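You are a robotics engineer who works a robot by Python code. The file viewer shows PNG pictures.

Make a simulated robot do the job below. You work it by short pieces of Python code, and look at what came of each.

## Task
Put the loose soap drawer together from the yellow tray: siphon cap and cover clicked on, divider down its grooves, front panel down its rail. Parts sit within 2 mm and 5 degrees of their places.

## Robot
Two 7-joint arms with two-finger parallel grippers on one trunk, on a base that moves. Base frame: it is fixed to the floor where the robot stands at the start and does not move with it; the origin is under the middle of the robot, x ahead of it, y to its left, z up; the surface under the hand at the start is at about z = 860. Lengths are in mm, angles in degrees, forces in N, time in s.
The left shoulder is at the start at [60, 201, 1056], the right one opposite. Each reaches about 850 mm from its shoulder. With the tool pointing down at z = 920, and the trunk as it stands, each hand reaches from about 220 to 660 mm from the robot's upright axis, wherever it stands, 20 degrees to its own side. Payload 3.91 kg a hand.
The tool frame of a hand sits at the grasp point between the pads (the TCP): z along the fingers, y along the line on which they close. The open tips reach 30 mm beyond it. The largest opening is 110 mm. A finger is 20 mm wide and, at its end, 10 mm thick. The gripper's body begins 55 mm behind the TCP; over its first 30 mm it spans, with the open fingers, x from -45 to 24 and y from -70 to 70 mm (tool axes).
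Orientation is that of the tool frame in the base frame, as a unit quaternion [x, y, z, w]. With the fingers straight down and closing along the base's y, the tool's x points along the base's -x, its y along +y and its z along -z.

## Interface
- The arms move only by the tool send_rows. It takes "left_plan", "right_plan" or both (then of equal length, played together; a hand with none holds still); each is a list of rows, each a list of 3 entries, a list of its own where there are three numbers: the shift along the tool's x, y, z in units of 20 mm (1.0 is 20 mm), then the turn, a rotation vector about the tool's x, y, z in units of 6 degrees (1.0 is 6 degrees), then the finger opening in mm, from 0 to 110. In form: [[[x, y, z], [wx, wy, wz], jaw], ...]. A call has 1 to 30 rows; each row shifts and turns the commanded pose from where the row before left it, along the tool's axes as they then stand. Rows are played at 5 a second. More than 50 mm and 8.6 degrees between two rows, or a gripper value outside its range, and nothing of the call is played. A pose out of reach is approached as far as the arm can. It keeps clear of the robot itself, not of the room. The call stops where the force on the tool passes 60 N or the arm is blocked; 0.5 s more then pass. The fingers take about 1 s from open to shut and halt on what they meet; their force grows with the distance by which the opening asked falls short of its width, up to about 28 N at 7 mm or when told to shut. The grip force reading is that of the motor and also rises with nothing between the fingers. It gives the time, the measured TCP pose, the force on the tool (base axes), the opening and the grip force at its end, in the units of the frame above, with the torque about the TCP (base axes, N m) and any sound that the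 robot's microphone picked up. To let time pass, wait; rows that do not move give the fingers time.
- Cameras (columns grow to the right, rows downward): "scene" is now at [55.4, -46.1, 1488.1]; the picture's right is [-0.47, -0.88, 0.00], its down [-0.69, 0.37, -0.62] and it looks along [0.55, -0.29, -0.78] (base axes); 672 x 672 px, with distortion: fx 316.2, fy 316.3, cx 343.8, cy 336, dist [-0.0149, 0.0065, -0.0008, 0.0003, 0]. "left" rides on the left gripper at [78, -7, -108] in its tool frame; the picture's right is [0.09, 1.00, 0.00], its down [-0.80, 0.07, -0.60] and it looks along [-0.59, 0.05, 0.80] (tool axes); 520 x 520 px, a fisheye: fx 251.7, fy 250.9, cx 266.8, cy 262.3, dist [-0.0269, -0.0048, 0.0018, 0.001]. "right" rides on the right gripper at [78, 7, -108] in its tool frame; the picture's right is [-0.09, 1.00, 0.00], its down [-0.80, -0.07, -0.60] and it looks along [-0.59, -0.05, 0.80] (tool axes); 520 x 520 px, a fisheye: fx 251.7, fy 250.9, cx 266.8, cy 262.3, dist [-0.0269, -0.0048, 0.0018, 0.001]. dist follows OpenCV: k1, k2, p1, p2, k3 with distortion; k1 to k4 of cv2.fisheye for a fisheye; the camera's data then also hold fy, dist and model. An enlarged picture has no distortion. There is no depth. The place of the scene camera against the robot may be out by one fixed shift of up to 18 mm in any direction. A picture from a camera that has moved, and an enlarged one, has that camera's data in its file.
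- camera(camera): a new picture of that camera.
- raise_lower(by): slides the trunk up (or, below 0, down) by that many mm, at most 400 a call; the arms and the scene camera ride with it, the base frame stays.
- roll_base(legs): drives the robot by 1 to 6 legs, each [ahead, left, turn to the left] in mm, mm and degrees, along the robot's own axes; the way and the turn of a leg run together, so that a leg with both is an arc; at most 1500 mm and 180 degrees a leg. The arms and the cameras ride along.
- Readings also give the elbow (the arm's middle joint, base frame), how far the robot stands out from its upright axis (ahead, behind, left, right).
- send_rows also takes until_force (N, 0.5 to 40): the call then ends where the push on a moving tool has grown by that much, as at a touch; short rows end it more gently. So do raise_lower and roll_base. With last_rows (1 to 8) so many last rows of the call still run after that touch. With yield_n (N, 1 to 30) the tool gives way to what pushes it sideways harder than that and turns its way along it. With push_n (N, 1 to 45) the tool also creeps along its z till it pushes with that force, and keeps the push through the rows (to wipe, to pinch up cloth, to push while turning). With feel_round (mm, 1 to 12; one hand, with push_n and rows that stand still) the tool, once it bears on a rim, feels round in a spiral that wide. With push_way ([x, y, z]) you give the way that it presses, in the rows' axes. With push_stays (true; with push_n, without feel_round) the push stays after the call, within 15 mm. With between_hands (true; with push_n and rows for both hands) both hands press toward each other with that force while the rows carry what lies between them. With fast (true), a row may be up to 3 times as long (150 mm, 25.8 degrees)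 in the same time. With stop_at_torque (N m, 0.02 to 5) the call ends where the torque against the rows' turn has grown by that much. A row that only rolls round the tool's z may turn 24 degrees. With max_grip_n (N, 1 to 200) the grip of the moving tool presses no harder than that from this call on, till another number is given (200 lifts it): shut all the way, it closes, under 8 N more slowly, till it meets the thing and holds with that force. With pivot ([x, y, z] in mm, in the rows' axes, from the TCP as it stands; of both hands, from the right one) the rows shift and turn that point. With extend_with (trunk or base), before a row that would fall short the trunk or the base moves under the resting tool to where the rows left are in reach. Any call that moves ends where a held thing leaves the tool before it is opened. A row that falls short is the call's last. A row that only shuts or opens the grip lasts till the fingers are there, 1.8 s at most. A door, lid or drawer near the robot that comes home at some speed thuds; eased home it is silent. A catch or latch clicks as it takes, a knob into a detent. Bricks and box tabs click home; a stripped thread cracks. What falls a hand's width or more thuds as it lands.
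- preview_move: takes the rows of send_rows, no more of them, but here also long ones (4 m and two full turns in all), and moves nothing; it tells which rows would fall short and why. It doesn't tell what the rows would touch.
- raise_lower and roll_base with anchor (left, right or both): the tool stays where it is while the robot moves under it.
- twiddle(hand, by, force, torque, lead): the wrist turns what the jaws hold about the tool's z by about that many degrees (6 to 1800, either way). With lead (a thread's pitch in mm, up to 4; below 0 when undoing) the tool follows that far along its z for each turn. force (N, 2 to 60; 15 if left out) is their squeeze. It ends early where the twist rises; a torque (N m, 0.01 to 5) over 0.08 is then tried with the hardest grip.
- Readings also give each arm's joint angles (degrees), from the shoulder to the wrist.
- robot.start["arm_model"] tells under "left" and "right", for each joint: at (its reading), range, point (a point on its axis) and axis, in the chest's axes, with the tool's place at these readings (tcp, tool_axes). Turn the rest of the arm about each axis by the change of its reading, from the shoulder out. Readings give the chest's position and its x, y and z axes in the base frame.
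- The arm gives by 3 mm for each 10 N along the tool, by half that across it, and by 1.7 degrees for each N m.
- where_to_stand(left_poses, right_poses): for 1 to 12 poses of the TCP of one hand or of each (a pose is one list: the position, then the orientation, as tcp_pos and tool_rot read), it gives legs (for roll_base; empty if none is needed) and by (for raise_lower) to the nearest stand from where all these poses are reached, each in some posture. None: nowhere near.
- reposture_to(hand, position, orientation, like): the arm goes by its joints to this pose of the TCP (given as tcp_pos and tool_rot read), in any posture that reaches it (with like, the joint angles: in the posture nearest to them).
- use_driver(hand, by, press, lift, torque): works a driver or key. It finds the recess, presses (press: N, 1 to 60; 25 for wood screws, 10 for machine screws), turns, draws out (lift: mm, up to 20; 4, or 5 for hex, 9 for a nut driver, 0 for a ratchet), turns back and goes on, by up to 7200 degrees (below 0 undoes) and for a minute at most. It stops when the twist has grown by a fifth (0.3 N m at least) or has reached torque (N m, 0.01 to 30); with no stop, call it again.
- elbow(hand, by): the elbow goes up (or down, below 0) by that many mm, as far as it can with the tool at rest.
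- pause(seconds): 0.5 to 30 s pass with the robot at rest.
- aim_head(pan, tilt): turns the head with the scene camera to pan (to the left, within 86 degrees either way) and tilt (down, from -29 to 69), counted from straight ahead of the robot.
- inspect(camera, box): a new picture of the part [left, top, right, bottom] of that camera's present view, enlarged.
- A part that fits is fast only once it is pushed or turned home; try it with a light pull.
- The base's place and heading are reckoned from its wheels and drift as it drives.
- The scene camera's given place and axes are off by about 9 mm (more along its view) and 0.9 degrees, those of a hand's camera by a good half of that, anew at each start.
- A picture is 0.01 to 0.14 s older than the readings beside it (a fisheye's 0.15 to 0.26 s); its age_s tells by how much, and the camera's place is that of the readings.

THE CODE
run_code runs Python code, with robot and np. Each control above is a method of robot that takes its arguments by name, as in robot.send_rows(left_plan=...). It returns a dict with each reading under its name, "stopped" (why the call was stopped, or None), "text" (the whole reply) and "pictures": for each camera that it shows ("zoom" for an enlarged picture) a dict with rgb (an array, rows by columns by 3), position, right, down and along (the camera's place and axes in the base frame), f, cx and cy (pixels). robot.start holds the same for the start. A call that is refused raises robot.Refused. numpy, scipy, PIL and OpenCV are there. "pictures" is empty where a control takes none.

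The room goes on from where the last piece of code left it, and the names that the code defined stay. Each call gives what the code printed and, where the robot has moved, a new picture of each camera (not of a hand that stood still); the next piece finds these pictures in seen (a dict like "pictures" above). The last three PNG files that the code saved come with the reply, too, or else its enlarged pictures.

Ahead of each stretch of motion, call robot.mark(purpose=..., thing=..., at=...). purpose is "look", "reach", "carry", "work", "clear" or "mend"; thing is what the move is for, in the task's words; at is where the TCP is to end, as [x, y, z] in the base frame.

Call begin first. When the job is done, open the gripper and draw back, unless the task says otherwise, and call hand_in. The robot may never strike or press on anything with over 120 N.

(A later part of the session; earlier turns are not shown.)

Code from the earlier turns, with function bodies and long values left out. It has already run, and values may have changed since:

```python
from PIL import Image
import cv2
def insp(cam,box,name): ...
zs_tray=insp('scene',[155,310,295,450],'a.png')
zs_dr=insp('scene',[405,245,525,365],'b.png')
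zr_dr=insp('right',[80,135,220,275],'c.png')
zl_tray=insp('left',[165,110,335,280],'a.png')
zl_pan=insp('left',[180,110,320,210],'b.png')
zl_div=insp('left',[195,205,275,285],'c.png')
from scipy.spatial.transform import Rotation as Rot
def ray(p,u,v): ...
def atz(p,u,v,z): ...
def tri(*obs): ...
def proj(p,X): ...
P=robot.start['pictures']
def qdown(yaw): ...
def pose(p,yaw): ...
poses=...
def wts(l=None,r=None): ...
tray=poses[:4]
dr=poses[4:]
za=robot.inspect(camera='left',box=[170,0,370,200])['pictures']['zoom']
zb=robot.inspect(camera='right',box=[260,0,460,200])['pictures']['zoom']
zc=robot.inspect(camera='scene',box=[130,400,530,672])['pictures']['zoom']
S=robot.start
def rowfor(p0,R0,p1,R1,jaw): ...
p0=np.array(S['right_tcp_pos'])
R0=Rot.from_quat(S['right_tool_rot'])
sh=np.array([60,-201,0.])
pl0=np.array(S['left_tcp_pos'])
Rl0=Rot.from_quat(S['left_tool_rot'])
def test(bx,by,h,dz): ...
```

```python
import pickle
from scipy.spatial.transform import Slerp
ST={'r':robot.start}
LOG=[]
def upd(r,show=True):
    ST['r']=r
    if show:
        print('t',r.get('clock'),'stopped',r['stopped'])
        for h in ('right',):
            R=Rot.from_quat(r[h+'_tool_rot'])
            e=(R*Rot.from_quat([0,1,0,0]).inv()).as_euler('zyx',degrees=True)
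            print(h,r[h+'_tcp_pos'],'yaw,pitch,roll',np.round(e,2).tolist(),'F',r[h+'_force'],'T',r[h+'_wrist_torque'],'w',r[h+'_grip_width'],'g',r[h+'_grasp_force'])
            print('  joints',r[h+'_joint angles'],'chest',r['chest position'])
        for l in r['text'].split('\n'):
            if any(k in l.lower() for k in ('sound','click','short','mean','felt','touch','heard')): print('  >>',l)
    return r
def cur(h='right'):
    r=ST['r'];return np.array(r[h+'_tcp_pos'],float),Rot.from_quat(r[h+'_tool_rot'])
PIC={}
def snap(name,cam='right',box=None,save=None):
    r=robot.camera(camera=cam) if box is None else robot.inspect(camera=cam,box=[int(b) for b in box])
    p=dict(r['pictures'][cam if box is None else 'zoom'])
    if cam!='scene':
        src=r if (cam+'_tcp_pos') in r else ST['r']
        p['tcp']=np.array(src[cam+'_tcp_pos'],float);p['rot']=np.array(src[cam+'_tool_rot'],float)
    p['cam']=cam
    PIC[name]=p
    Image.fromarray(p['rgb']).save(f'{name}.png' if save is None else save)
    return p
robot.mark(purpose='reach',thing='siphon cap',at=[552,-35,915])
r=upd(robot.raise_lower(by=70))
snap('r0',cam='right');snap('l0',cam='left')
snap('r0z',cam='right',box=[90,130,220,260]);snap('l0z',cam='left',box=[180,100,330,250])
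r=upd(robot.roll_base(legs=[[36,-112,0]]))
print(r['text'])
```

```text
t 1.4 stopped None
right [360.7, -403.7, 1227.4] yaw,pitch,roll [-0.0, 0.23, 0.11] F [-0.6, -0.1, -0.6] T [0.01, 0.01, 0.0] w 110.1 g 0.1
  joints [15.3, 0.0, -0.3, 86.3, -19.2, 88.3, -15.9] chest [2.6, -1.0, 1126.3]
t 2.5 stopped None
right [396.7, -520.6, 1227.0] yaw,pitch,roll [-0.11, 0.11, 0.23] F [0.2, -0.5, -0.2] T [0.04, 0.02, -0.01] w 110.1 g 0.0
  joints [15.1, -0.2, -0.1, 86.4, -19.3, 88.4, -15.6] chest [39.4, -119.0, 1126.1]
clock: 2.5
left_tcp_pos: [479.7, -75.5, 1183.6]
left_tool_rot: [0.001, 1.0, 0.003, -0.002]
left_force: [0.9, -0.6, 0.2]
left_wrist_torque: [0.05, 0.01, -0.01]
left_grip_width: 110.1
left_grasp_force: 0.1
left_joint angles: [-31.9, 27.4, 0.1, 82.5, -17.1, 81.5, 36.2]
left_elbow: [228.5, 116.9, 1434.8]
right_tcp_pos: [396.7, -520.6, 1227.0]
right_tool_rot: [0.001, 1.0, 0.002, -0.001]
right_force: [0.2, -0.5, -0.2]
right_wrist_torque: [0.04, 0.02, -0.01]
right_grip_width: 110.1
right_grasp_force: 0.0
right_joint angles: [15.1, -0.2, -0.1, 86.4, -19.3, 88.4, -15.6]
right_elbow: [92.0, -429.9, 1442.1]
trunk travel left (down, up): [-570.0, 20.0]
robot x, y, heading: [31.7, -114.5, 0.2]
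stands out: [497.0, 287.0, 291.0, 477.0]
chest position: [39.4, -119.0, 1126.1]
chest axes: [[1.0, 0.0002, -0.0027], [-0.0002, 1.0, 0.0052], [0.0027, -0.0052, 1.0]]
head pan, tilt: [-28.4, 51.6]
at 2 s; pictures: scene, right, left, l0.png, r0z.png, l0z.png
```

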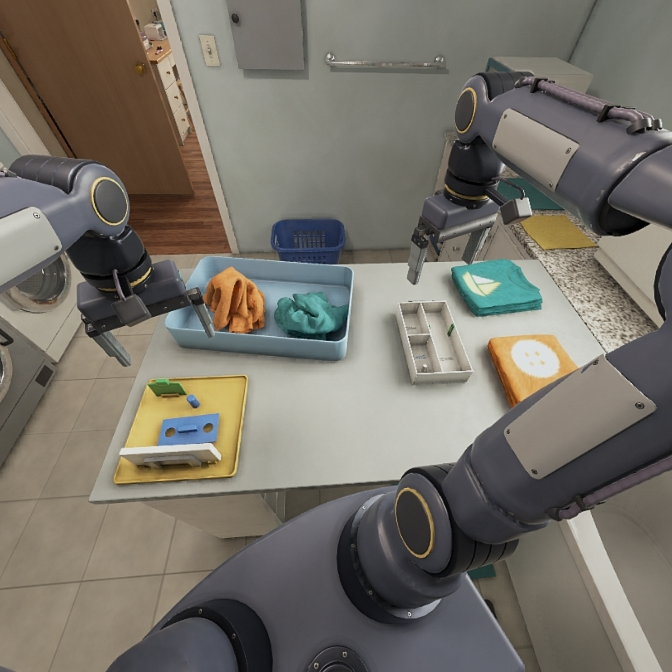

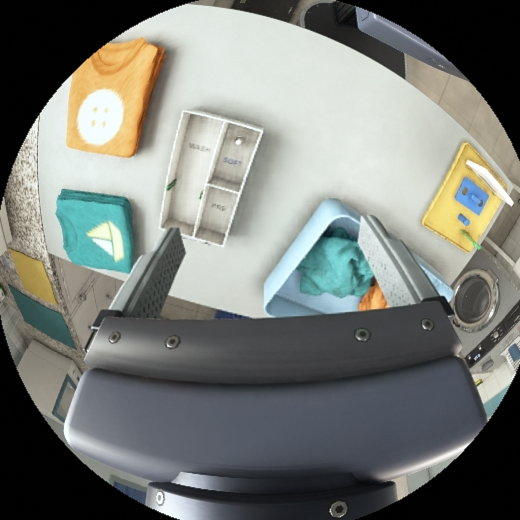

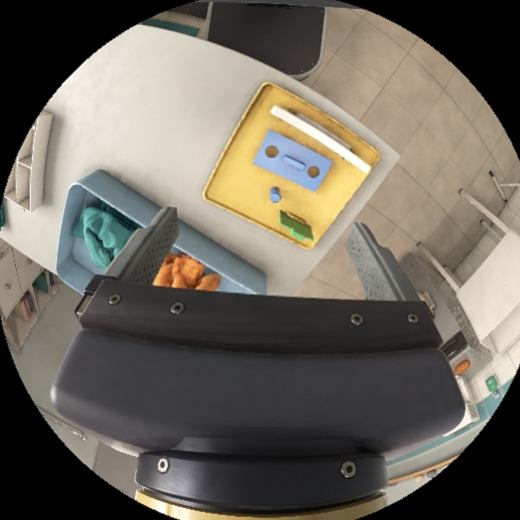

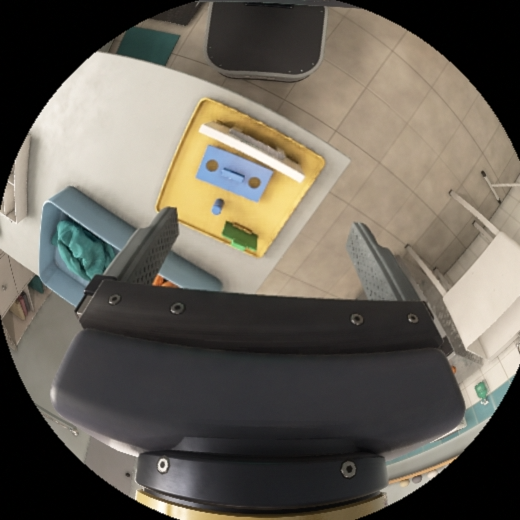

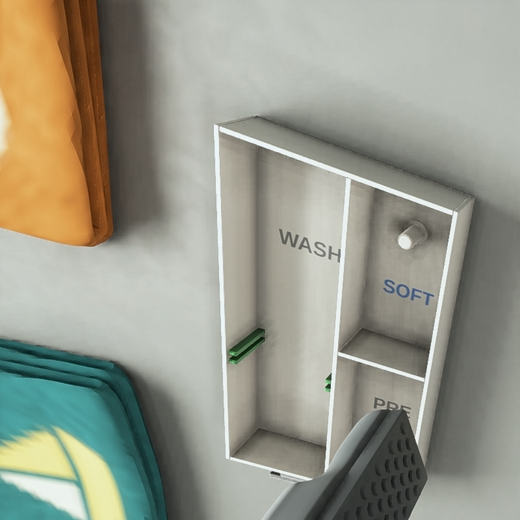

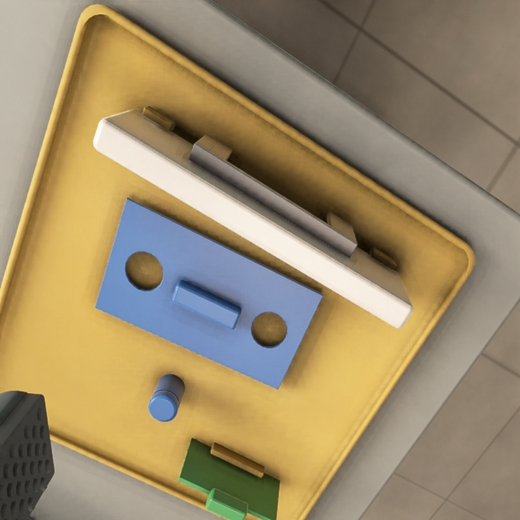

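```python
snap('r1',cam='right');snap('l1',cam='left');snap('s1',cam='scene')
snap('r1t',cam='right',box=[415,135,520,255])
snap('s1d',cam='scene',box=[385,290,485,390]);snap('s1t',cam='scene',box=[110,365,250,495])
snap('r1z',cam='right',box=[140,105,285,250]);snap('r1rail',cam='right',box=[160,200,230,260]);snap('l1z',cam='left',box=[240,100,380,245])
```

```text
at 2 s; pictures: r1z.png, r1rail.png, l1z.png
```

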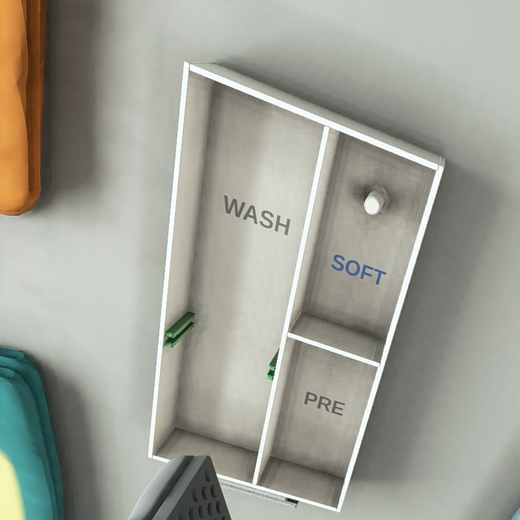

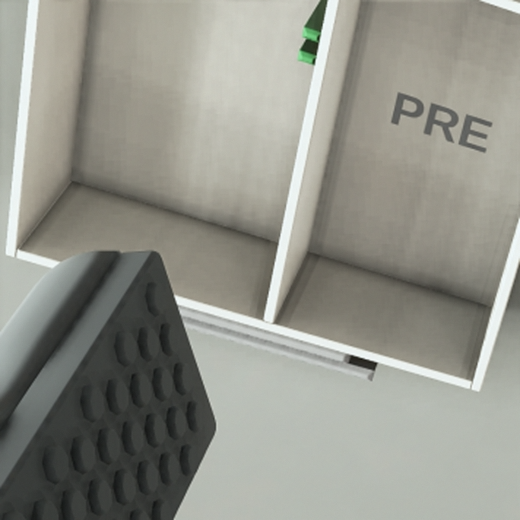

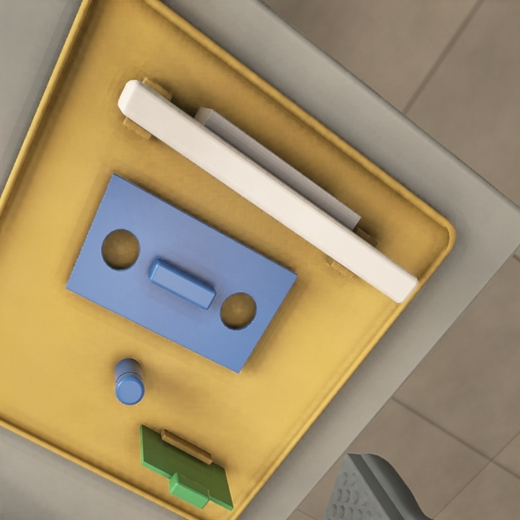

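View /workdir/runs/start0/r1t.png

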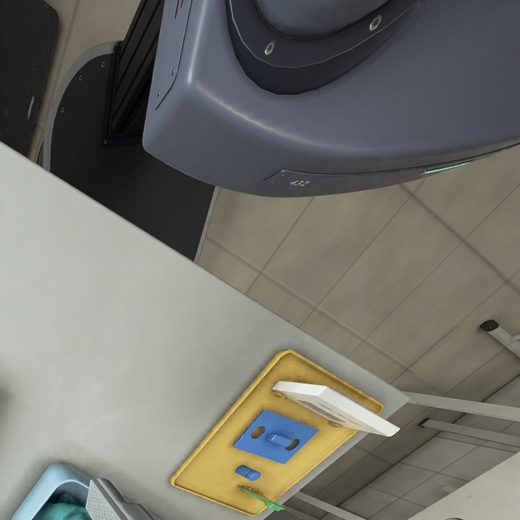

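View /workdir/runs/start0/s1d.png

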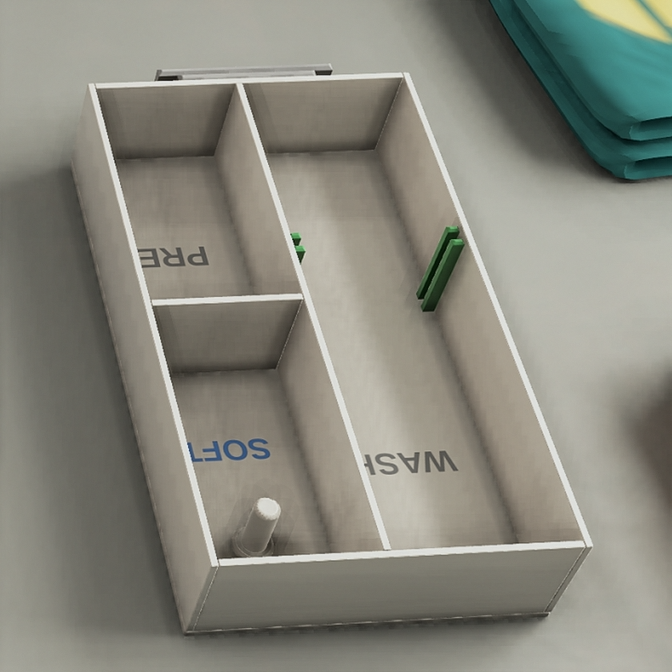

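View /workdir/runs/start0/s1t.png

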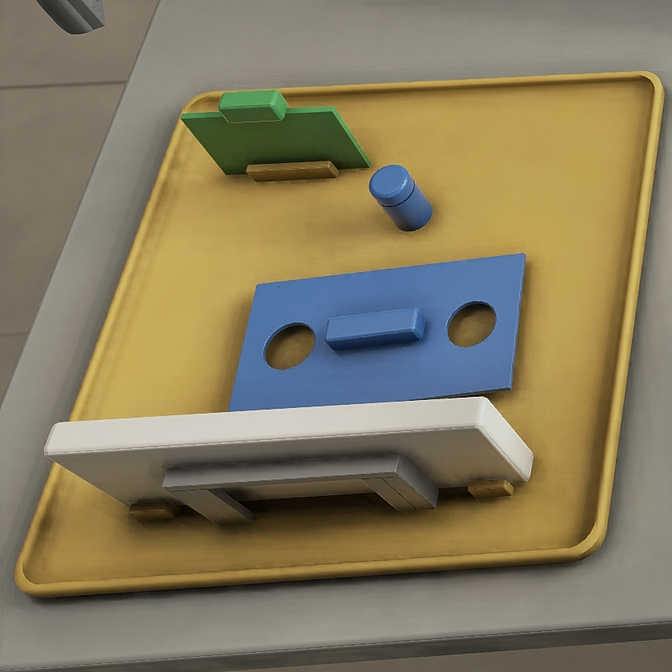

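```python
th=np.radians(-24.5);U=np.array([np.cos(th),np.sin(th),0]);W=np.array([-np.sin(th),np.cos(th),0])
def uw(X): return np.array([X@U,X@W,X[2]])
def xyz(u,w,z): return u*U+w*W+np.array([0,0,z])
for n,a,b,c in [('cap top',(169,389),(163,407),(129,390)),('cov FR',(97,286),(95,306),(66,287)),('cov FL',(291,367),(280,388),(239,373)),('cov NR',(128,171),(128,197),(113,174)),('cov NL',(337,269),(322,293),(297,274)),('holeR',(147,247),(143,271),(120,249)),('holeL',(280,307),(269,329),(238,311)),('div botR',(202,417),(193,438),(140,424)),('panel topR',(86,105),(96,133),(124,95)),('panel topL',(430,303),(405,318),(408,291))]:
    X,e=tri((zl_tray,*a),(PIC['l0z'],*b),(PIC['l1z'],*c));print(n,X,uw(X),e)
for n,a,b,c in [('NL',(434,218),(458,212),(442,168)),('NR',(173,127),(215,126),(185,63)),('FR',(207,463),(226,458),(149,456)),('midT',(316,361),(338,353),(288,335)),('peg',(382,246),(404,241),(372,206))]:
    X,e=tri((zr_dr,*a),(PIC['r0z'],*b),(PIC['r1z'],*c));print(n,X,uw(X),e)
```

```text
cap top [579.8 -46.8 841.6] [547.  197.9 841.6] [3.0, 2.3, 2.2]
cov FR [521.2 -95.6 815.8] [513.9 129.1 815.8] [3.0, 2.6, 2.1]
cov FL [572.   35.5 809.4] [505.8 269.6 809.4] [2.9, 1.9, 1.9]
cov NR [452.2 -70.6 807.1] [440.8 123.3 807.1] [2.0, 2.3, 1.1]
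cov NL [500.8  61.  805.5] [430.4 263.2 805.5] [1.3, 0.3, 1.1]
holeR [494.9 -61.8 812.5] [476.  149.  812.5] [1.8, 1.7, 1.8]
holeL [527.9  25.1 809.9] [469.9 241.8 809.9] [2.1, 1.3, 1.7]
div botR [623.1 -31.2 802.6] [579.9 230.  802.6] [4.4, 2.8, 3.5]
panel topR [410.4 -69.9 878. ] [402.4 106.6 878. ] [1.5, 2.2, 1.5]
panel topL [491.1 109.6 877.2] [401.4 303.4 877.2] [3.2, 1.0, 2.5]
NL [ 365.2 -522.   893.3] [ 548.8 -323.5  893.3] [1.2, 1.6, 0.7]
NR [ 304.5 -654.2  894.9] [ 548.3 -469.   894.9] [0.6, 1.2, 0.9]
FR [ 531.1 -756.9  896.4] [ 797.2 -468.5  896.4] [0.9, 0.7, 1.1]
midT [ 452.  -633.5  894.9] [ 674.  -389.   894.9] [0.9, 1.0, 0.6]
peg [ 383.5 -568.   875.7] [ 584.5 -357.8  875.7] [0.6, 0.7, 0.4]
at 2 s; pictures: none, as the robot has not moved
```

```python
snap('r1b',cam='right');snap('l1b',cam='left');snap('s1b',cam='scene')
for k in ('r0z','l0z','r1','r1z','r1b','l1','l1z','l1b','s1','s1d','s1b'):
    print(k,PIC[k]['position'],np.round(PIC[k]['along'],4).tolist(),PIC[k]['age_s'])
for n,a,b,c,z in [('cov FR',(97,286),(95,306),(66,287),870),('cov FL',(291,367),(280,388),(239,373),870),('cov NR',(128,171),(128,197),(113,174),870),('cov NL',(337,269),(322,293),(297,274),870)]:
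    print(n,atz(zl_tray,*a,z),atz(PIC['l0z'],*b,z),atz(PIC['l1z'],*c,z),tri((zl_tray,*a),(PIC['l0z'],*b)))
for n,a,b,c,z in [('NL',(434,218),(458,212),(442,168),910),('NR',(173,127),(215,126),(185,63),910),('FR',(207,463),(226,458),(149,456),910)]:
    print(n,atz(zr_dr,*a,z),atz(PIC['r0z'],*b,z),atz(PIC['r1z'],*c,z),tri((zr_dr,*a),(PIC['r0z'],*b)))
for n,a,b,z in [('cov FR',(497,259),(525,254),870),('cov FL',(233,284),(256,285),870)]:
    print(n,atz(zs_tray,*a,z),atz(PIC['s1t'],*b,z))
for n,a,b,z in [('NL',(271,461),(215,565),910),('NR',(577,452),(592,546),910),('FR',(393,104),(407,73),910)]:
    print(n,atz(zs_dr,*a,z),atz(PIC['s1d'],*b,z))
r=robot.camera(camera='right');print(r['text'])
```

```text
r0z [ 283.7 -395.7 1336.5] [0.5902, -0.051, -0.8056] 0.156
l0z [ 367.7   35.  1290.9] [0.5916, 0.054, -0.8045] 0.257
r1 [ 318.4 -513.7 1335.9] [0.589, -0.048, -0.8067] 0.166
r1z [ 318.4 -513.7 1335.9] [0.589, -0.048, -0.8067] 0.166
r1b [ 318.4 -513.7 1335.9] [0.589, -0.048, -0.8067] 0.166
l1 [ 402.6  -82.2 1292.5] [0.5896, 0.0551, -0.8057] 0.233
l1z [ 402.6  -82.2 1292.5] [0.5896, 0.0551, -0.8057] 0.233
l1b [ 402.6  -82.2 1292.5] [0.5896, 0.0551, -0.8057] 0.233
s1 [  92.7 -166.4 1557.7] [0.5446, -0.291, -0.7866] 0.047
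s1d [  92.7 -166.4 1557.7] [0.5446, -0.291, -0.7866] 0.047
s1b [  92.7 -166.4 1557.7] [0.5446, -0.291, -0.7866] 0.047
cov FR [503.2 -79.1 870. ] [502.4 -78.6 870. ] [506.3 -95.3 870. ] (array([498.9, -75.5, 881.2]), [0.0, 0.0])
cov FL [544.6  35.5 870. ] [545.   36.6 870. ] [549.5  19.5 870. ] (array([546.5,  36.1, 866.2]), [0.6, 0.6])
cov NR [440.3 -55.9 870. ] [440.9 -54.8 870. ] [445.1 -72.7 870. ] (array([439. , -53.4, 878.2]), [0.6, 0.6])
cov NL [481.1  57.5 870. ] [482.9  57.7 870. ] [486.9  41.5 870. ] (array([492.4,  59.6, 835.3]), [0.0, 0.0])
NL [ 362.1 -517.5  910. ] [ 362.1 -515.6  910. ] [ 362.9 -522.1  910. ] (array([ 357.6, -509.6,  932.6]), [0.5, 0.5])
NR [ 303.8 -644.3  910. ] [ 304.3 -644.2  910. ] [ 304.2 -649.8  910. ] (array([ 304. , -643.5,  911.2]), [0.3, 0.3])
FR [ 523. -744.  910.] [ 523.5 -745.   910. ] [ 523.6 -749.8  910. ] (array([ 526.6, -749.4,  904.6]), [0.1, 0.1])
cov FR [506.1 -62.9 870. ] [505.9 -57.1 870. ]
cov FL [552.9  54.1 870. ] [552.1  61.8 870. ]
NL [ 355.9 -505.5  910. ] [ 356.1 -504.1  910. ]
NR [ 297.4 -624.6  910. ] [ 298.4 -627.1  910. ]
FR [ 511.2 -718.4  910. ] [ 514.5 -722.   910. ]
taken
at 2 s; pictures: r1b.png, l1b.png, s1b.png
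```

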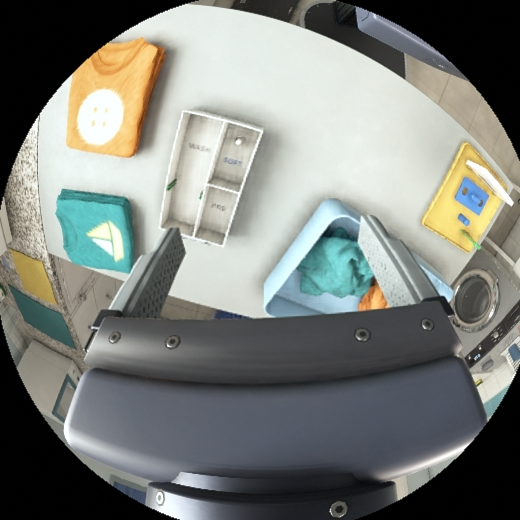

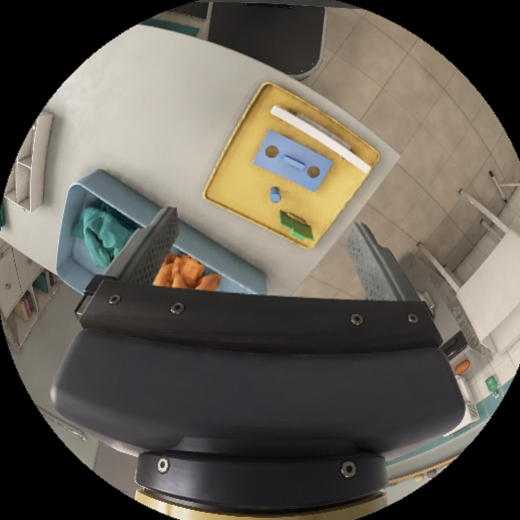

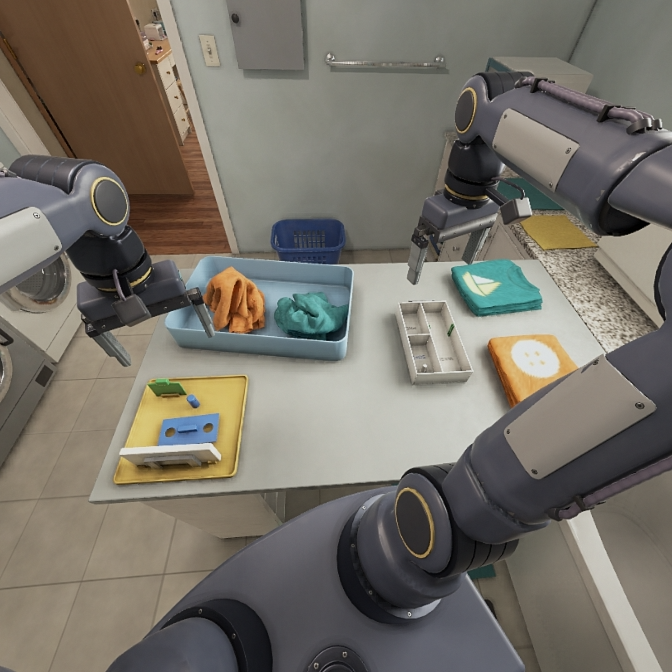

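```python
def rect(p,c,size,z,res=0.5,yawdeg=-24.5,name=None):
    # top view at height z; picture up = +u, right = -w
    n=int(size/res);t=np.radians(yawdeg);Uu=np.array([np.cos(t),np.sin(t),0]);Ww=np.array([-np.sin(t),np.cos(t),0])
    g=(np.arange(n)-n/2)*res
    X=np.array([c[0],c[1],z])+(-g[:,None,None])*Uu+(-g[None,:,None])*Ww
    q=proj(p,X.reshape(-1,3)).reshape(n,n,2).astype(np.float32)
    im=cv2.remap(p['rgb'],q[...,0],q[...,1],cv2.INTER_CUBIC)
    if name: Image.fromarray(im).save(name)
    return im
ims=[rect(p,(510,0),320,870,res=0.8) for p in (P['left'],PIC['l0'],PIC['l1'],zl_tray,PIC['l0z'],PIC['l1z'],PIC['r1'],PIC['r1t'],PIC['s1t'])]
for im in ims:
    cv2.line(im,(200,0),(200,400),(255,0,0),1);cv2.line(im,(0,200),(400,200),(255,0,0),1)
Image.fromarray(np.vstack([np.hstack(ims[:3]),np.hstack(ims[3:6]),np.hstack(ims[6:])])).save('a.png')
```

```text
at 2 s; pictures: a.png
```

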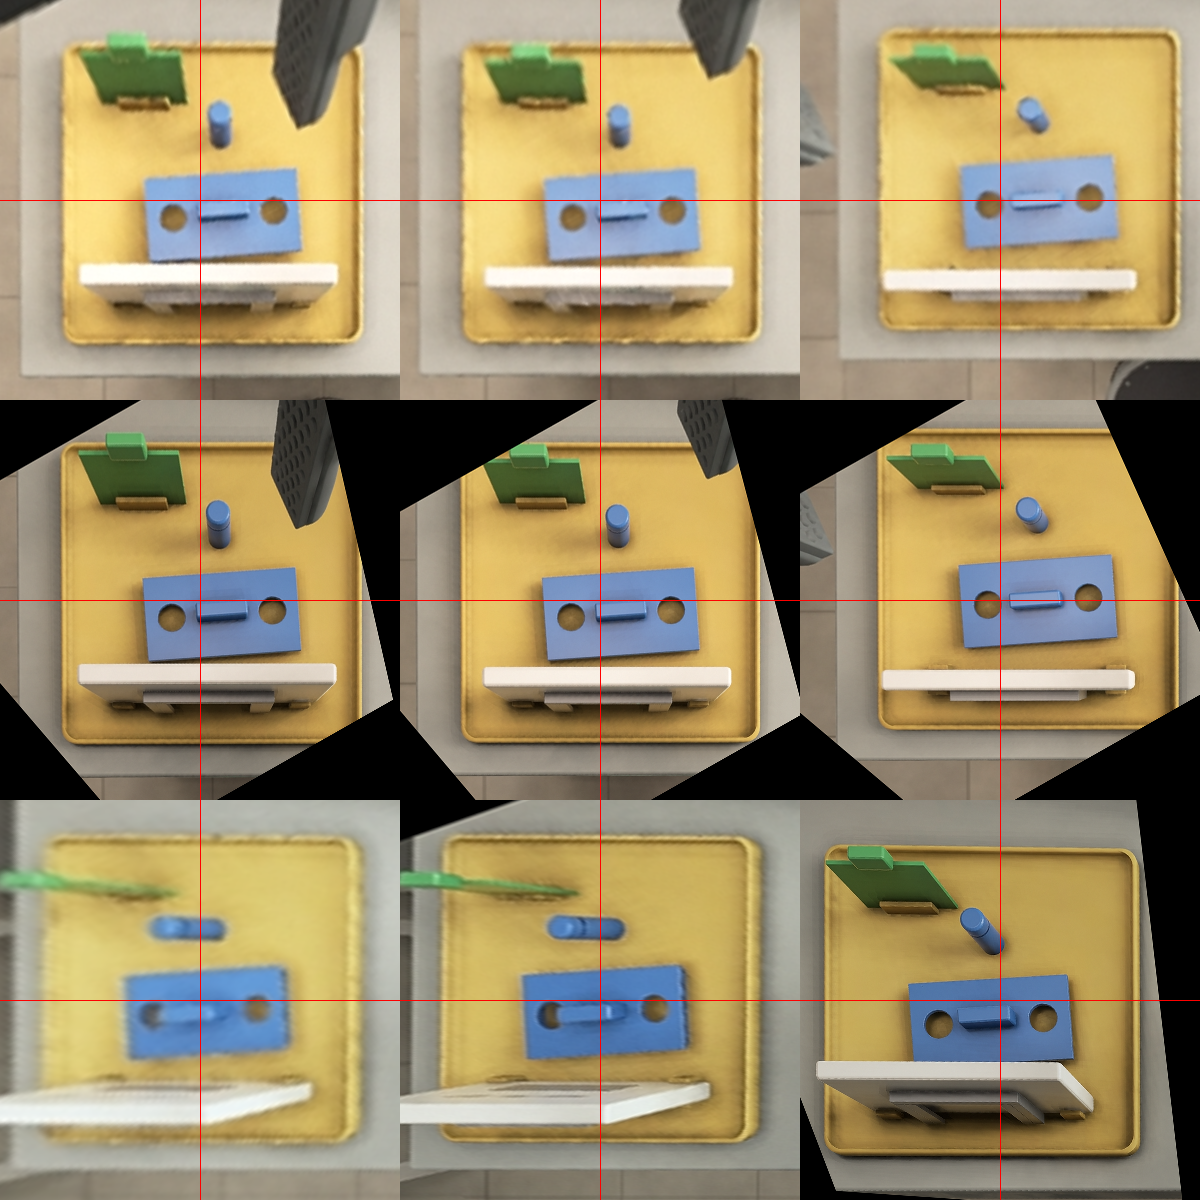

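```python
def big(im,box,k=4): 
    return cv2.resize(im[box[1]:box[3],box[0]:box[2]],None,fx=k,fy=k,interpolation=cv2.INTER_CUBIC)
a=np.hstack([big(PIC[k]['rgb'],(195,0,345,90)) for k in ('l0','l1')])
b=np.hstack([big(PIC[k]['rgb'],(295,0,445,90)) for k in ('r0','r1')])
Image.fromarray(np.vstack([a,b])).save('a.png')
def shift(A,B,box,m=10):
    a=big(A,box,8).astype(np.float32);b=big(B,(box[0]-m,max(box[1]-m,0),box[2]+m,box[3]+m),8).astype(np.float32)
    s=cv2.matchTemplate(b,a,cv2.TM_CCOEFF_NORMED);_,mx,_,l=cv2.minMaxLoc(s)
    return l[0]/8-m,l[1]/8-(box[1]-max(box[1]-m,0)),round(mx,2)
print(shift(PIC['l0']['rgb'],PIC['l1']['rgb'],(295,35,325,75)))
print(shift(PIC['r0']['rgb'],PIC['r1']['rgb'],(350,10,450,50)))
print('scene L hand',shift(P['scene']['rgb'],PIC['s1']['rgb'],(85,270,170,315)),'R hand',shift(P['scene']['rgb'],PIC['s1']['rgb'],(430,160,500,225)),'chest',shift(P['scene']['rgb'],PIC['s1']['rgb'],(300,520,450,660)))
```

```text
(-0.125, 0.25, 0.99)
(-0.375, -0.125, 0.99)
scene L hand (-1.625, 1.0, 0.92) R hand (-0.25, 0.0, 0.97) chest (-0.25, -0.125, 0.98)
at 2 s; pictures: a.png
```

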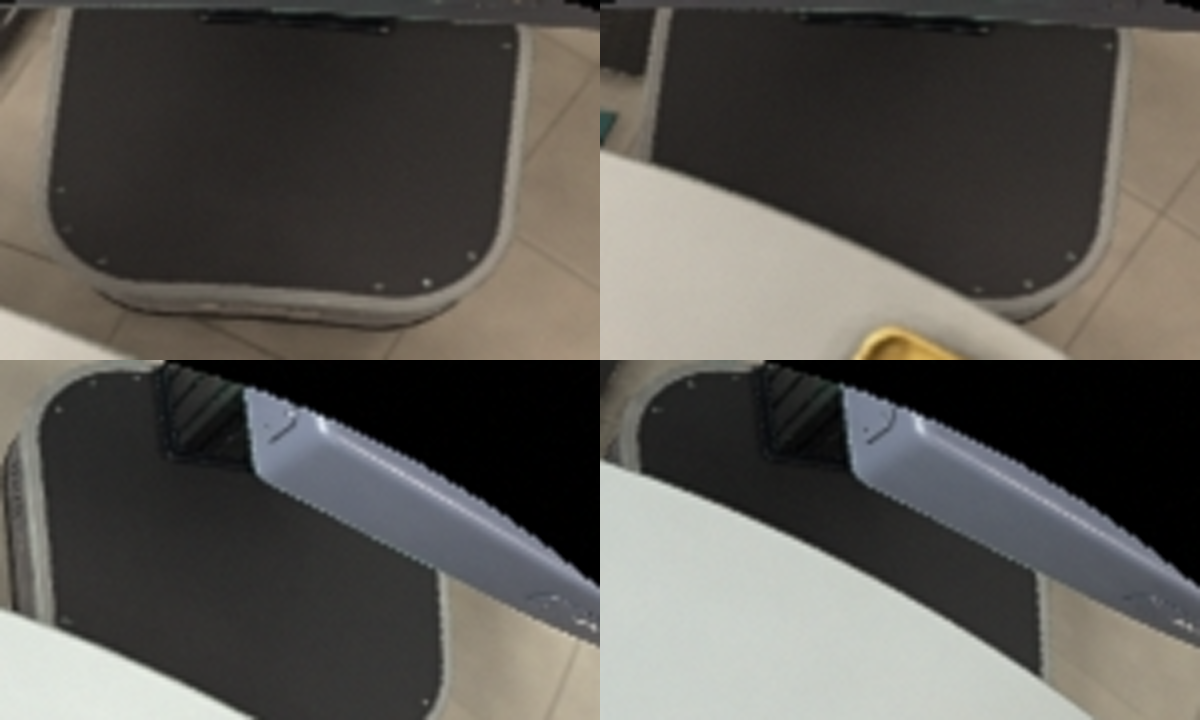

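```python
p=snap('f110a',box=[135,210,205,280]);p=snap('f110b',box=[345,200,415,270])
def tool2base(p,Xt): return Rot.from_quat(p['rot']).apply(np.atleast_2d(Xt))+p['tcp']
for k,s in (('f110a',-1),('f110b',1)):
    p=PIC[k];q=proj(p,tool2base(p,[[10,55*s,30],[-10,55*s,30],[10,65*s,30],[10,55*s,0]]));print(q)
    im=p['rgb'].copy()
    for a in q: cv2.circle(im,(int(a[0]),int(a[1])),3,(255,0,0),-1)
    Image.fromarray(im).save(k+'.png')
def camtool(p):
    R=Rot.from_quat(p['rot']);return R.inv().apply(p['position']-p['tcp']),R.inv().apply(np.array([p['right'],p['down'],p['along']]))
np.set_printoptions(precision=4);print(camtool(PIC['r1']),camtool(PIC['r0']));np.set_printoptions(precision=1)
```

```text
[[352.  155.5]
 [406.5 317.1]
 [256.7 163. ]
 [251.2 320.1]]
[[ 47.4 155. ]
 [ 26.  314. ]
 [142.  147.6]
 [143.2 297.4]]
(array([  78.5317,    7.1784, -108.715 ]), array([[-0.0859,  0.9964, -0.0011],
       [-0.8023, -0.0698, -0.5928],
       [-0.5907, -0.05  ,  0.8053]])) (array([  77.4357,    8.2179, -108.7749]), array([[-0.0877,  0.9962,  0.0005],
       [-0.8   , -0.0701, -0.5957],
       [-0.5934, -0.0526,  0.8031]]))
at 2 s; pictures: f110a.png, f110b.png
```

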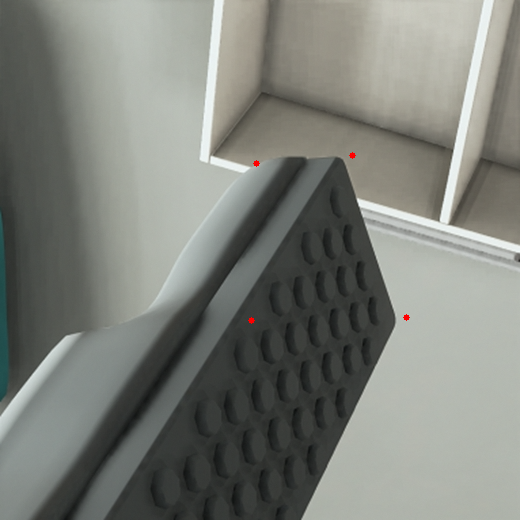

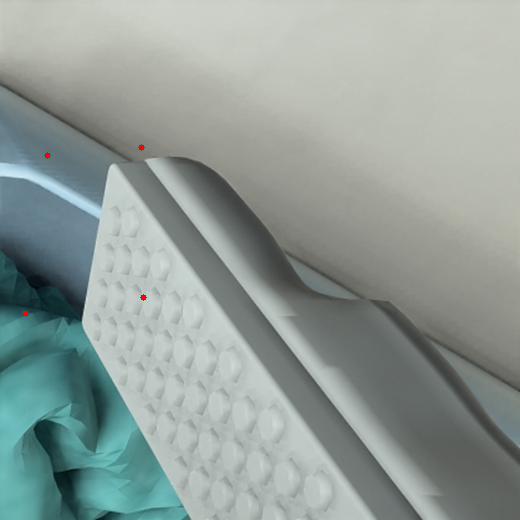

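```python
def sample_path(pts,rots,vmax=42,wmax=7.5,blend=30,n=None,nmin=3):
    pts=[np.array(p,float) for p in pts]
    # dense polyline in (pos, key parameter) with rounded corners
    K=len(pts);nodes=[np.r_[p,i] for i,p in enumerate(pts)]
    L=[np.linalg.norm(pts[i+1]-pts[i]) for i in range(K-1)]
    dense=[nodes[0]]
    for i in range(1,K-1):
        b=blend[i-1] if hasattr(blend,'__len__') else blend
        a=nodes[i]+(nodes[i-1]-nodes[i])*min(0.5 if i>1 else 0.95,b/max(L[i-1],1e-6))
        c=nodes[i]+(nodes[i+1]-nodes[i])*min(0.5 if i<K-2 else 0.95,b/max(L[i],1e-6))
        s=dense[-1]
        dense+=[s+(a-s)*t for t in np.linspace(0,1,30)[1:]]
        dense+=[(1-t)**2*a+2*t*(1-t)*nodes[i]+t*t*c for t in np.linspace(0,1,30)[1:]]
    s=dense[-1];dense+=[s+(nodes[-1]-s)*t for t in np.linspace(0,1,30)[1:]]
    D=np.array(dense);sl=Slerp(np.arange(K),Rot.concatenate(rots));Rd=sl(np.clip(D[:,3],0,K-1))
    dp=np.linalg.norm(np.diff(D[:,:3],axis=0),axis=1)/vmax
    dr=np.degrees((Rd[:-1].inv()*Rd[1:]).magnitude())/wmax
    c=np.r_[0,np.cumsum(np.maximum(dp,dr)+1e-9)];T=c[-1]
    ramp=3.0
    if n is None: n=max(nmin,int(np.ceil(T+ramp)) if T>ramp else int(np.ceil(2*np.sqrt(T*ramp))))
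    tt=(np.arange(n)+0.5);v=np.minimum(1,np.minimum(tt,n-tt)/min(ramp,n/2));s=np.cumsum(v)/v.sum()*T
    Q=np.stack([np.interp(s,c,D[:,j]) for j in range(4)],1)
    return Q[:,:3],sl(np.clip(Q[:,3],0,K-1))
def plan(h,wps,jaw,still=2,jaw0=None,jaw_from=0,**kw):
    p,R=cur(h)
    Pp,Rr=sample_path([p]+[w[0] for w in wps],[R]+[w[1] if isinstance(w[1],Rot) else qdown(w[1]) for w in wps],**kw)
    rows=[]
    for i in range(len(Pp)):
        rows.append(rowfor(p,R,Pp[i],Rr[i],jaw if (jaw0 is None or i>=jaw_from) else jaw0));p,R=Pp[i],Rr[i]
    rows+=[[[0,0,0],[0,0,0],float(jaw)]]*still
    return rows
rp=plan('right',[([552,-35,1000],-24.5)],42)
lp=plan('left',[([364,309,1184],25)],110,n=len(rp)-2)
print(len(rp),robot.preview_move(right_plan=rp,left_plan=lp)['text'])
robot.mark(purpose='reach',thing='siphon cap',at=[552,-35,1000])
r=upd(robot.send_rows(right_plan=rp,left_plan=lp))
snap('r2');snap('l2',cam='left')
def zoomat(name,X,half,cam='right'):
    p=robot.camera(camera=cam)['pictures'][cam];q=proj(p,X)[0];n=p['rgb'].shape[0]
    x0=int(np.clip(q[0]-half,0,n-2*half));y0=int(np.clip(q[1]-half,0,n-2*half))
    return snap(name,cam=cam,box=[x0,y0,x0+2*half,y0+2*half])
zoomat('r2cap',[552,-35,885],45);zoomat('r2div',[603,10,890],60);zoomat('r2cov',[492,-11,875],85)
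```

```text
19 every row is in reach
t 7.2 stopped None
right [551.1, -29.7, 1001.5] yaw,pitch,roll [-24.24, -0.09, -0.14] F [0.4, 0.2, 0.6] T [0.01, 0.04, 0.01] w 42.2 g 0.1
  joints [-28.1, 60.5, 9.3, 67.4, -27.3, 66.8, 71.9] chest [36.9, -112.7, 1126.9]
  >> left_mean force: [-0.13, 0.1, 0.05]
  >> right_mean force: [-0.16, 0.1, -0.21]
at 7 s; pictures: scene, right, left, r2cap.png, r2div.png, r2cov.png
```

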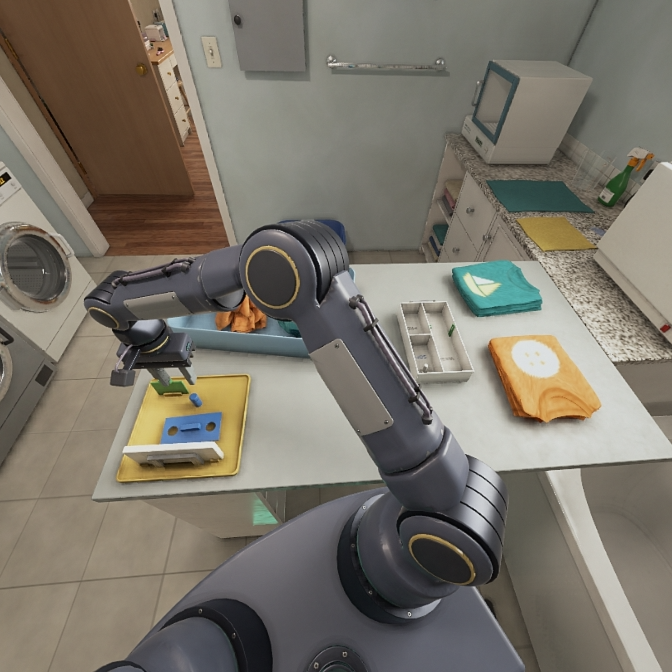

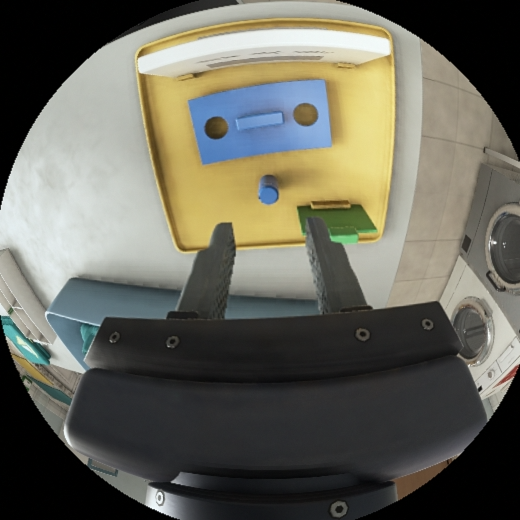

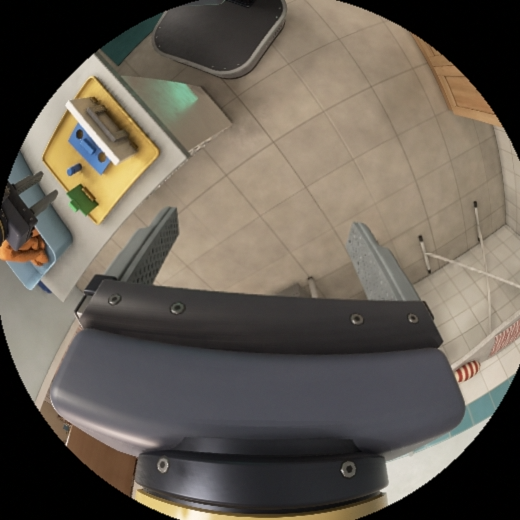

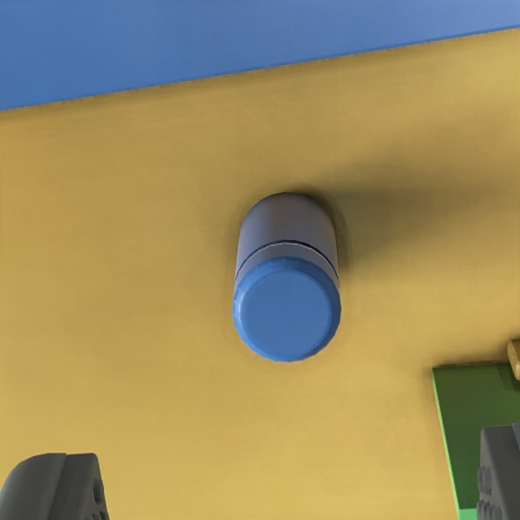

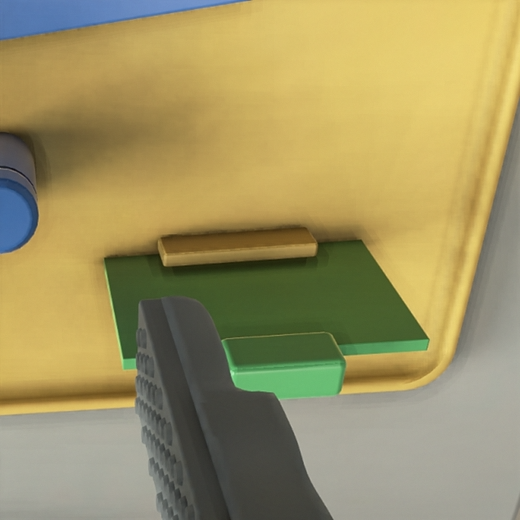

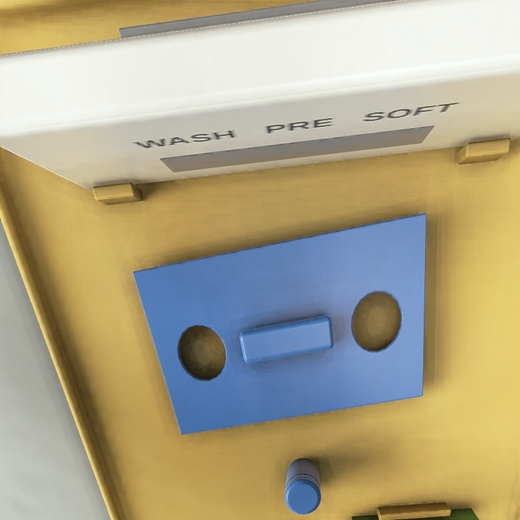

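```python
snap('s2d',cam='scene',box=[385,290,485,390]);snap('s2',cam='scene')
snap('r2f',box=[195,195,345,345]);snap('r2pan',box=[130,15,400,100])
snap('s2t',cam='scene',box=[110,350,250,490]);snap('l2t',cam='left',box=[30,120,130,230]);snap('l2p',cam='left',box=[55,85,145,175])
```

```text
at 7 s; pictures: s2t.png, l2t.png, l2p.png
```

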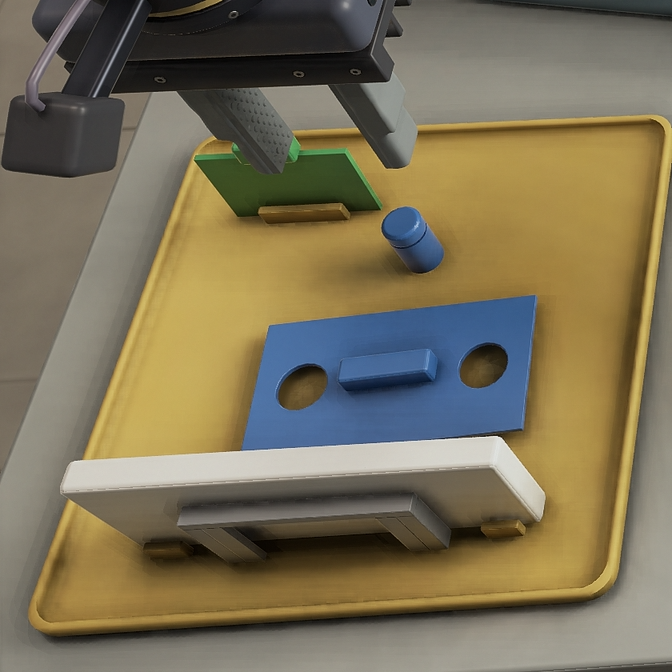

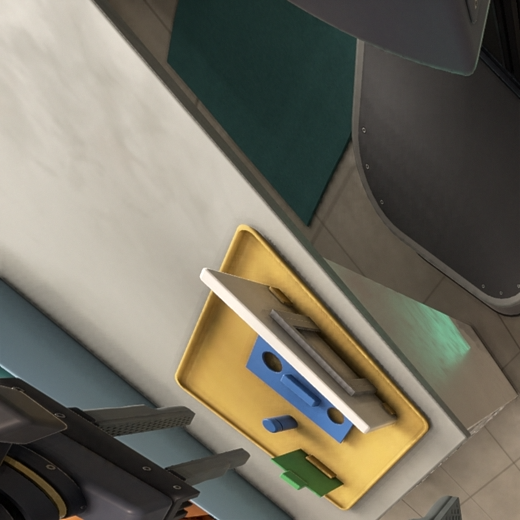

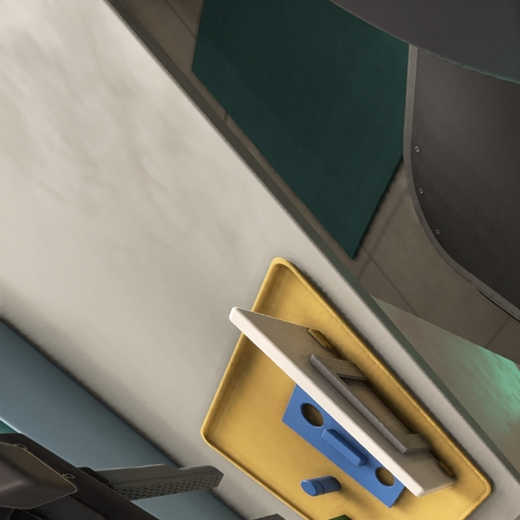

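View /workdir/runs/start0/r2f.png

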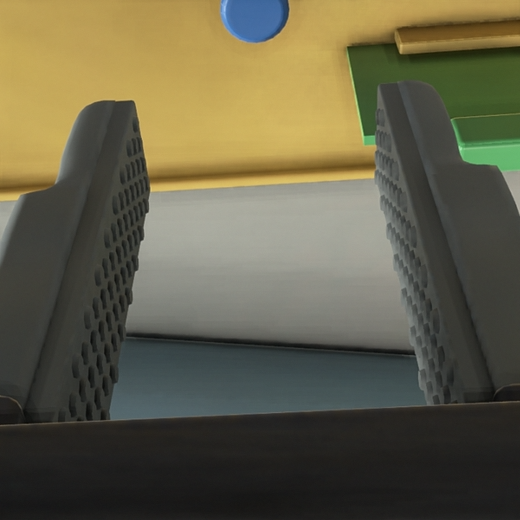

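```python
from scipy.optimize import least_squares
for k,p,c,h in (('zl_tray',zl_tray,'left','left'),('zl_div',zl_div,'left','left'),('zl_pan',zl_pan,'left','left'),('zr_dr',zr_dr,'right','right'),('zs_tray',zs_tray,'scene',None),('zs_dr',zs_dr,'scene',None)):
    q=dict(p);q['cam']=c;q['old']=True;PIC[k]=q
OBS=[]
def ob(pic,sig=1.5,**pts):
    global OBS
    OBS=[o for o in OBS if not(o[0]==pic and o[1] in pts)]
    for n,uv in pts.items(): OBS.append((pic,n,np.array(uv,float),sig))
ob('r2cov',cNR=(134,271),cNL=(425,214),cFL=(422,396),cFR=(181,434),hR=(202,352),hL=(376,321))
ob('r2cap',cap=(286,309))
ob('r2div',dBR=(105,258),dBL=(360,240),dTR=(121,359),dTL=(428,339))
ob('s2t',cFL=(269,325),cFR=(536,295),cNR=(524,429),hL=(302,386),hR=(483,365),cap=(401,222),dTL=(195,160),dTR=(346,153),dBR=(382,209),dBL=(237,217))
ob('zl_tray',cFR=(97,286),cFL=(291,367),cNR=(128,171),cNL=(337,269),hR=(147,247),hL=(280,307))
ob('zl_div',cap=(97,167),dBR=(177,230),dBL=(409,335),dTR=(140,347),dTL=(397,454),cFL=(403,110))
ob('zs_tray',cFR=(497,259),cFL=(233,284),hR=(450,321),hL=(270,339),cap=(363,183),dTL=(156,119),dBR=(333,182),dBL=(191,188))
ob('l2t',cFR=(246,368),cFL=(339,443),hR=(271,361),hL=(335,415),cap=(267,426))
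# nominal mount
def camR(p): return np.array([p['right'],p['down'],p['along']]).T
NOM={'pos':np.array([78,7,-108.]),'R':np.array([[-0.0868,0.9962,0],[-0.8015,-0.0698,-0.594],[-0.5917,-0.0516,0.8045]]).T}
u_,_,v_=np.linalg.svd(NOM['R']);NOM['R']=u_@v_
FOBS=[('f110a',(10,-1,110.1),(341,157)),('f110a',(-10,-1,110.1),(396,320)),('f110b',(10,1,110.1),(112,164)),('f110b',(-10,1,110.1),(83,325)),('r2f',(10,-1,42.2),(134,101)),('r2f',(-10,-1,42.2),(150,190)),('r2f',(10,1,42.2),(379,84)),('r2f',(-10,1,42.2),(375,175))]
def corr(p,c,extra=None):
    q=dict(p);R=camR(p);pos=np.array(p['position'])+R@c[:3];R=R@Rot.from_rotvec(np.radians(c[3:6])).as_matrix()
    if extra is not None:
        E=Rot.from_rotvec(np.radians(extra[3:6])).as_matrix();pos=pos+extra[:3];R=E@R
    q['position']=pos;q['right'],q['down'],q['along']=R.T;return q
def toolcam(p,c):
    q=dict(p);q['position']=NOM['pos'];q['right'],q['down'],q['along']=NOM['R'].T;return corr(q,c)
def fing(x):
    c=x[:6];g,zt,hw=x[6:9];res=[]
    for pic,(sx,sy,w),uv in FOBS:
        res+=list((proj(toolcam(PIC[pic],c),[np.sign(sx)*hw,sy*(w/2+g),zt])[0]-uv)/2)
    return np.r_[res,c[:3]/4,c[3:]/0.5,g/1.5,(zt-30)/1,(hw-9.7)/0.7]
s=least_squares(fing,np.r_[np.zeros(6),0,30,10]);np.set_printoptions(precision=2);print(s.x,s.fun)
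```

```text
[-2.04 -1.79  6.98 -0.07  0.   -0.69  0.79 29.58  9.62] [ 0.21  0.09 -0.09  0.29 -0.33 -0.1   0.06 -0.2  -0.08 -0.27 -0.12 -0.29 -0.32  0.07  0.76  0.29 -0.51 -0.45  1.74 -0.14  0.   -1.38  0.53 -0.42 -0.11]
at 7 s; pictures: none, as the robot has not moved
```

```python
def stopkey(p): return (p['cam'],)+tuple(np.round(p['position'],1))
CAL={}
def bundle(extra=None,extra0=None,verbose=True,posesig=(0.7,0.12)):
    names=sorted({o[1] for o in OBS});names=[n for n in names if len({stopkey(PIC[o[0]]) for o in OBS if o[1]==n})>1]
    obs=[o for o in OBS if o[1] in names]
    stops=sorted({stopkey(PIC[o[0]]) for o in obs})
    X0=[]
    for n in names:
        X0.append(tri(*[(PIC[o[0]],*o[2]) for o in obs if o[1]==n])[0])
    ns=len(stops);cams=['right','left','scene'];ne=0 if extra0 is None else len(extra0)
    def unpack(x):
        C={c:x[6*i:6*i+6] for i,c in enumerate(cams)};f=x[18:21];od=x[21:24]
        E={s:x[24+6*i:30+6*i] for i,s in enumerate(stops)}
        X={n:x[24+6*ns+3*i:27+6*ns+3*i] for i,n in enumerate(names)}
        return C,f,od,E,X,(x[len(x)-ne:] if ne else None)
    def camof(p,C,od,E):
        q=corr(p,C[p['cam']],E.get(stopkey(p)))
        if p.get('old'):
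            Rz=Rot.from_euler('z',od[2],degrees=True).as_matrix()
            q['position']=Rz@q['position']+[od[0],od[1],0];q['right'],q['down'],q['along']=(Rz@camR(q)).T
        return q
    def res(x):
        C,f,od,E,X,e=unpack(x);out=[];cc={}
        for pic,n,uv,sig in obs:
            if pic not in cc: cc[pic]=camof(PIC[pic],C,od,E)
            out+=list((proj(cc[pic],X[n])[0]-uv)/sig)
        out+=list(fing(np.r_[C['right'],f]))
        out+=list(C['left'][:3]/4)+list(C['left'][3:]/0.5)+list(C['scene'][:3]/13)+list(C['scene'][3:]/0.8)+list(od/[3,3,0.3])
        for s in stops: out+=list(E[s][:3]/posesig[0])+list(E[s][3:]/posesig[1])
        if extra: out+=list(extra(X,e))
        return np.array(out)
    x0=np.r_[np.zeros(18),0,30,10,np.zeros(3+6*ns),np.ravel(X0),[] if extra0 is None else extra0]
    s=least_squares(res,x0)
    C,f,od,E,X,e=unpack(s.x)
    cov=np.linalg.pinv(s.jac.T@s.jac);sd=np.sqrt(np.diag(cov))
    CAL.update(C=C,f=f,od=od,E=E,X=X,e=e,cam=lambda k:camof(PIC[k],C,od,E))
    if verbose:
        print('cost',2*s.cost,'n',len(s.fun)-len(x0))
        for c in cams: print(c,C[c])
        print('fing',f,'odo',od,'extra',e)
        for i,n in enumerate(names): print(n,X[n],'uw',uw(X[n]),'sd',sd[24+6*ns+3*i:27+6*ns+3*i])
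        for i,o in enumerate(obs):
            e_=s.fun[2*i:2*i+2]*o[3]
            if np.hypot(*e_)>2.2*o[3]: print('  bad',o[0],o[1],e_)
bundle()
```

```text
cost 26.22727510520701 n 75
right [-2.95 -2.01  6.9  -0.17  0.31 -0.65]
left [-0.19  2.34  0.77  0.03  0.31  0.06]
scene [-4.29  3.57 12.97  0.73  1.02 -0.82]
fing [ 0.8  29.55  9.63] odo [-0.73  0.31 -0.03] extra None
cFL [544.13  37.28 874.33] uw [479.68 259.57 874.33] sd [1.54 1.04 3.07]
cFR [502.83 -76.52 872.28] uw [489.28 138.89 872.28] sd [1.32 1.29 3.09]
cNL [482.63  60.03 869.51] uw [414.28 254.77 869.51] sd [1.23 1.29 3.91]
cNR [440.88 -54.11 871.36] uw [423.63 133.59 871.36] sd [1.19 1.16 2.99]
cap [552.1  -33.03 900.53] uw [516.08 198.9  900.53] sd [1.39 1.02 2.8 ]
dBL [615.84  43.45 867.92] uw [542.38 294.92 867.92] sd [2.77 1.22 4.19]
dBR [588.3  -19.73 866.73] uw [543.51 226.01 866.73] sd [2.05 1.08 3.49]
dTL [617.66  41.97 918.54] uw [544.64 294.33 918.54] sd [2.67 1.14 3.55]
dTR [589.61 -21.28 918.46] uw [545.35 225.15 918.46] sd [2.02 1.02 3.15]
hL [505.71  28.91 875.05] uw [448.19 236.02 875.05] sd [1.27 1.03 2.92]
hR [478.36 -45.97 873.8 ] uw [454.35 156.54 873.8 ] sd [1.2  1.12 2.97]
at 7 s; pictures: none, as the robot has not moved
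```

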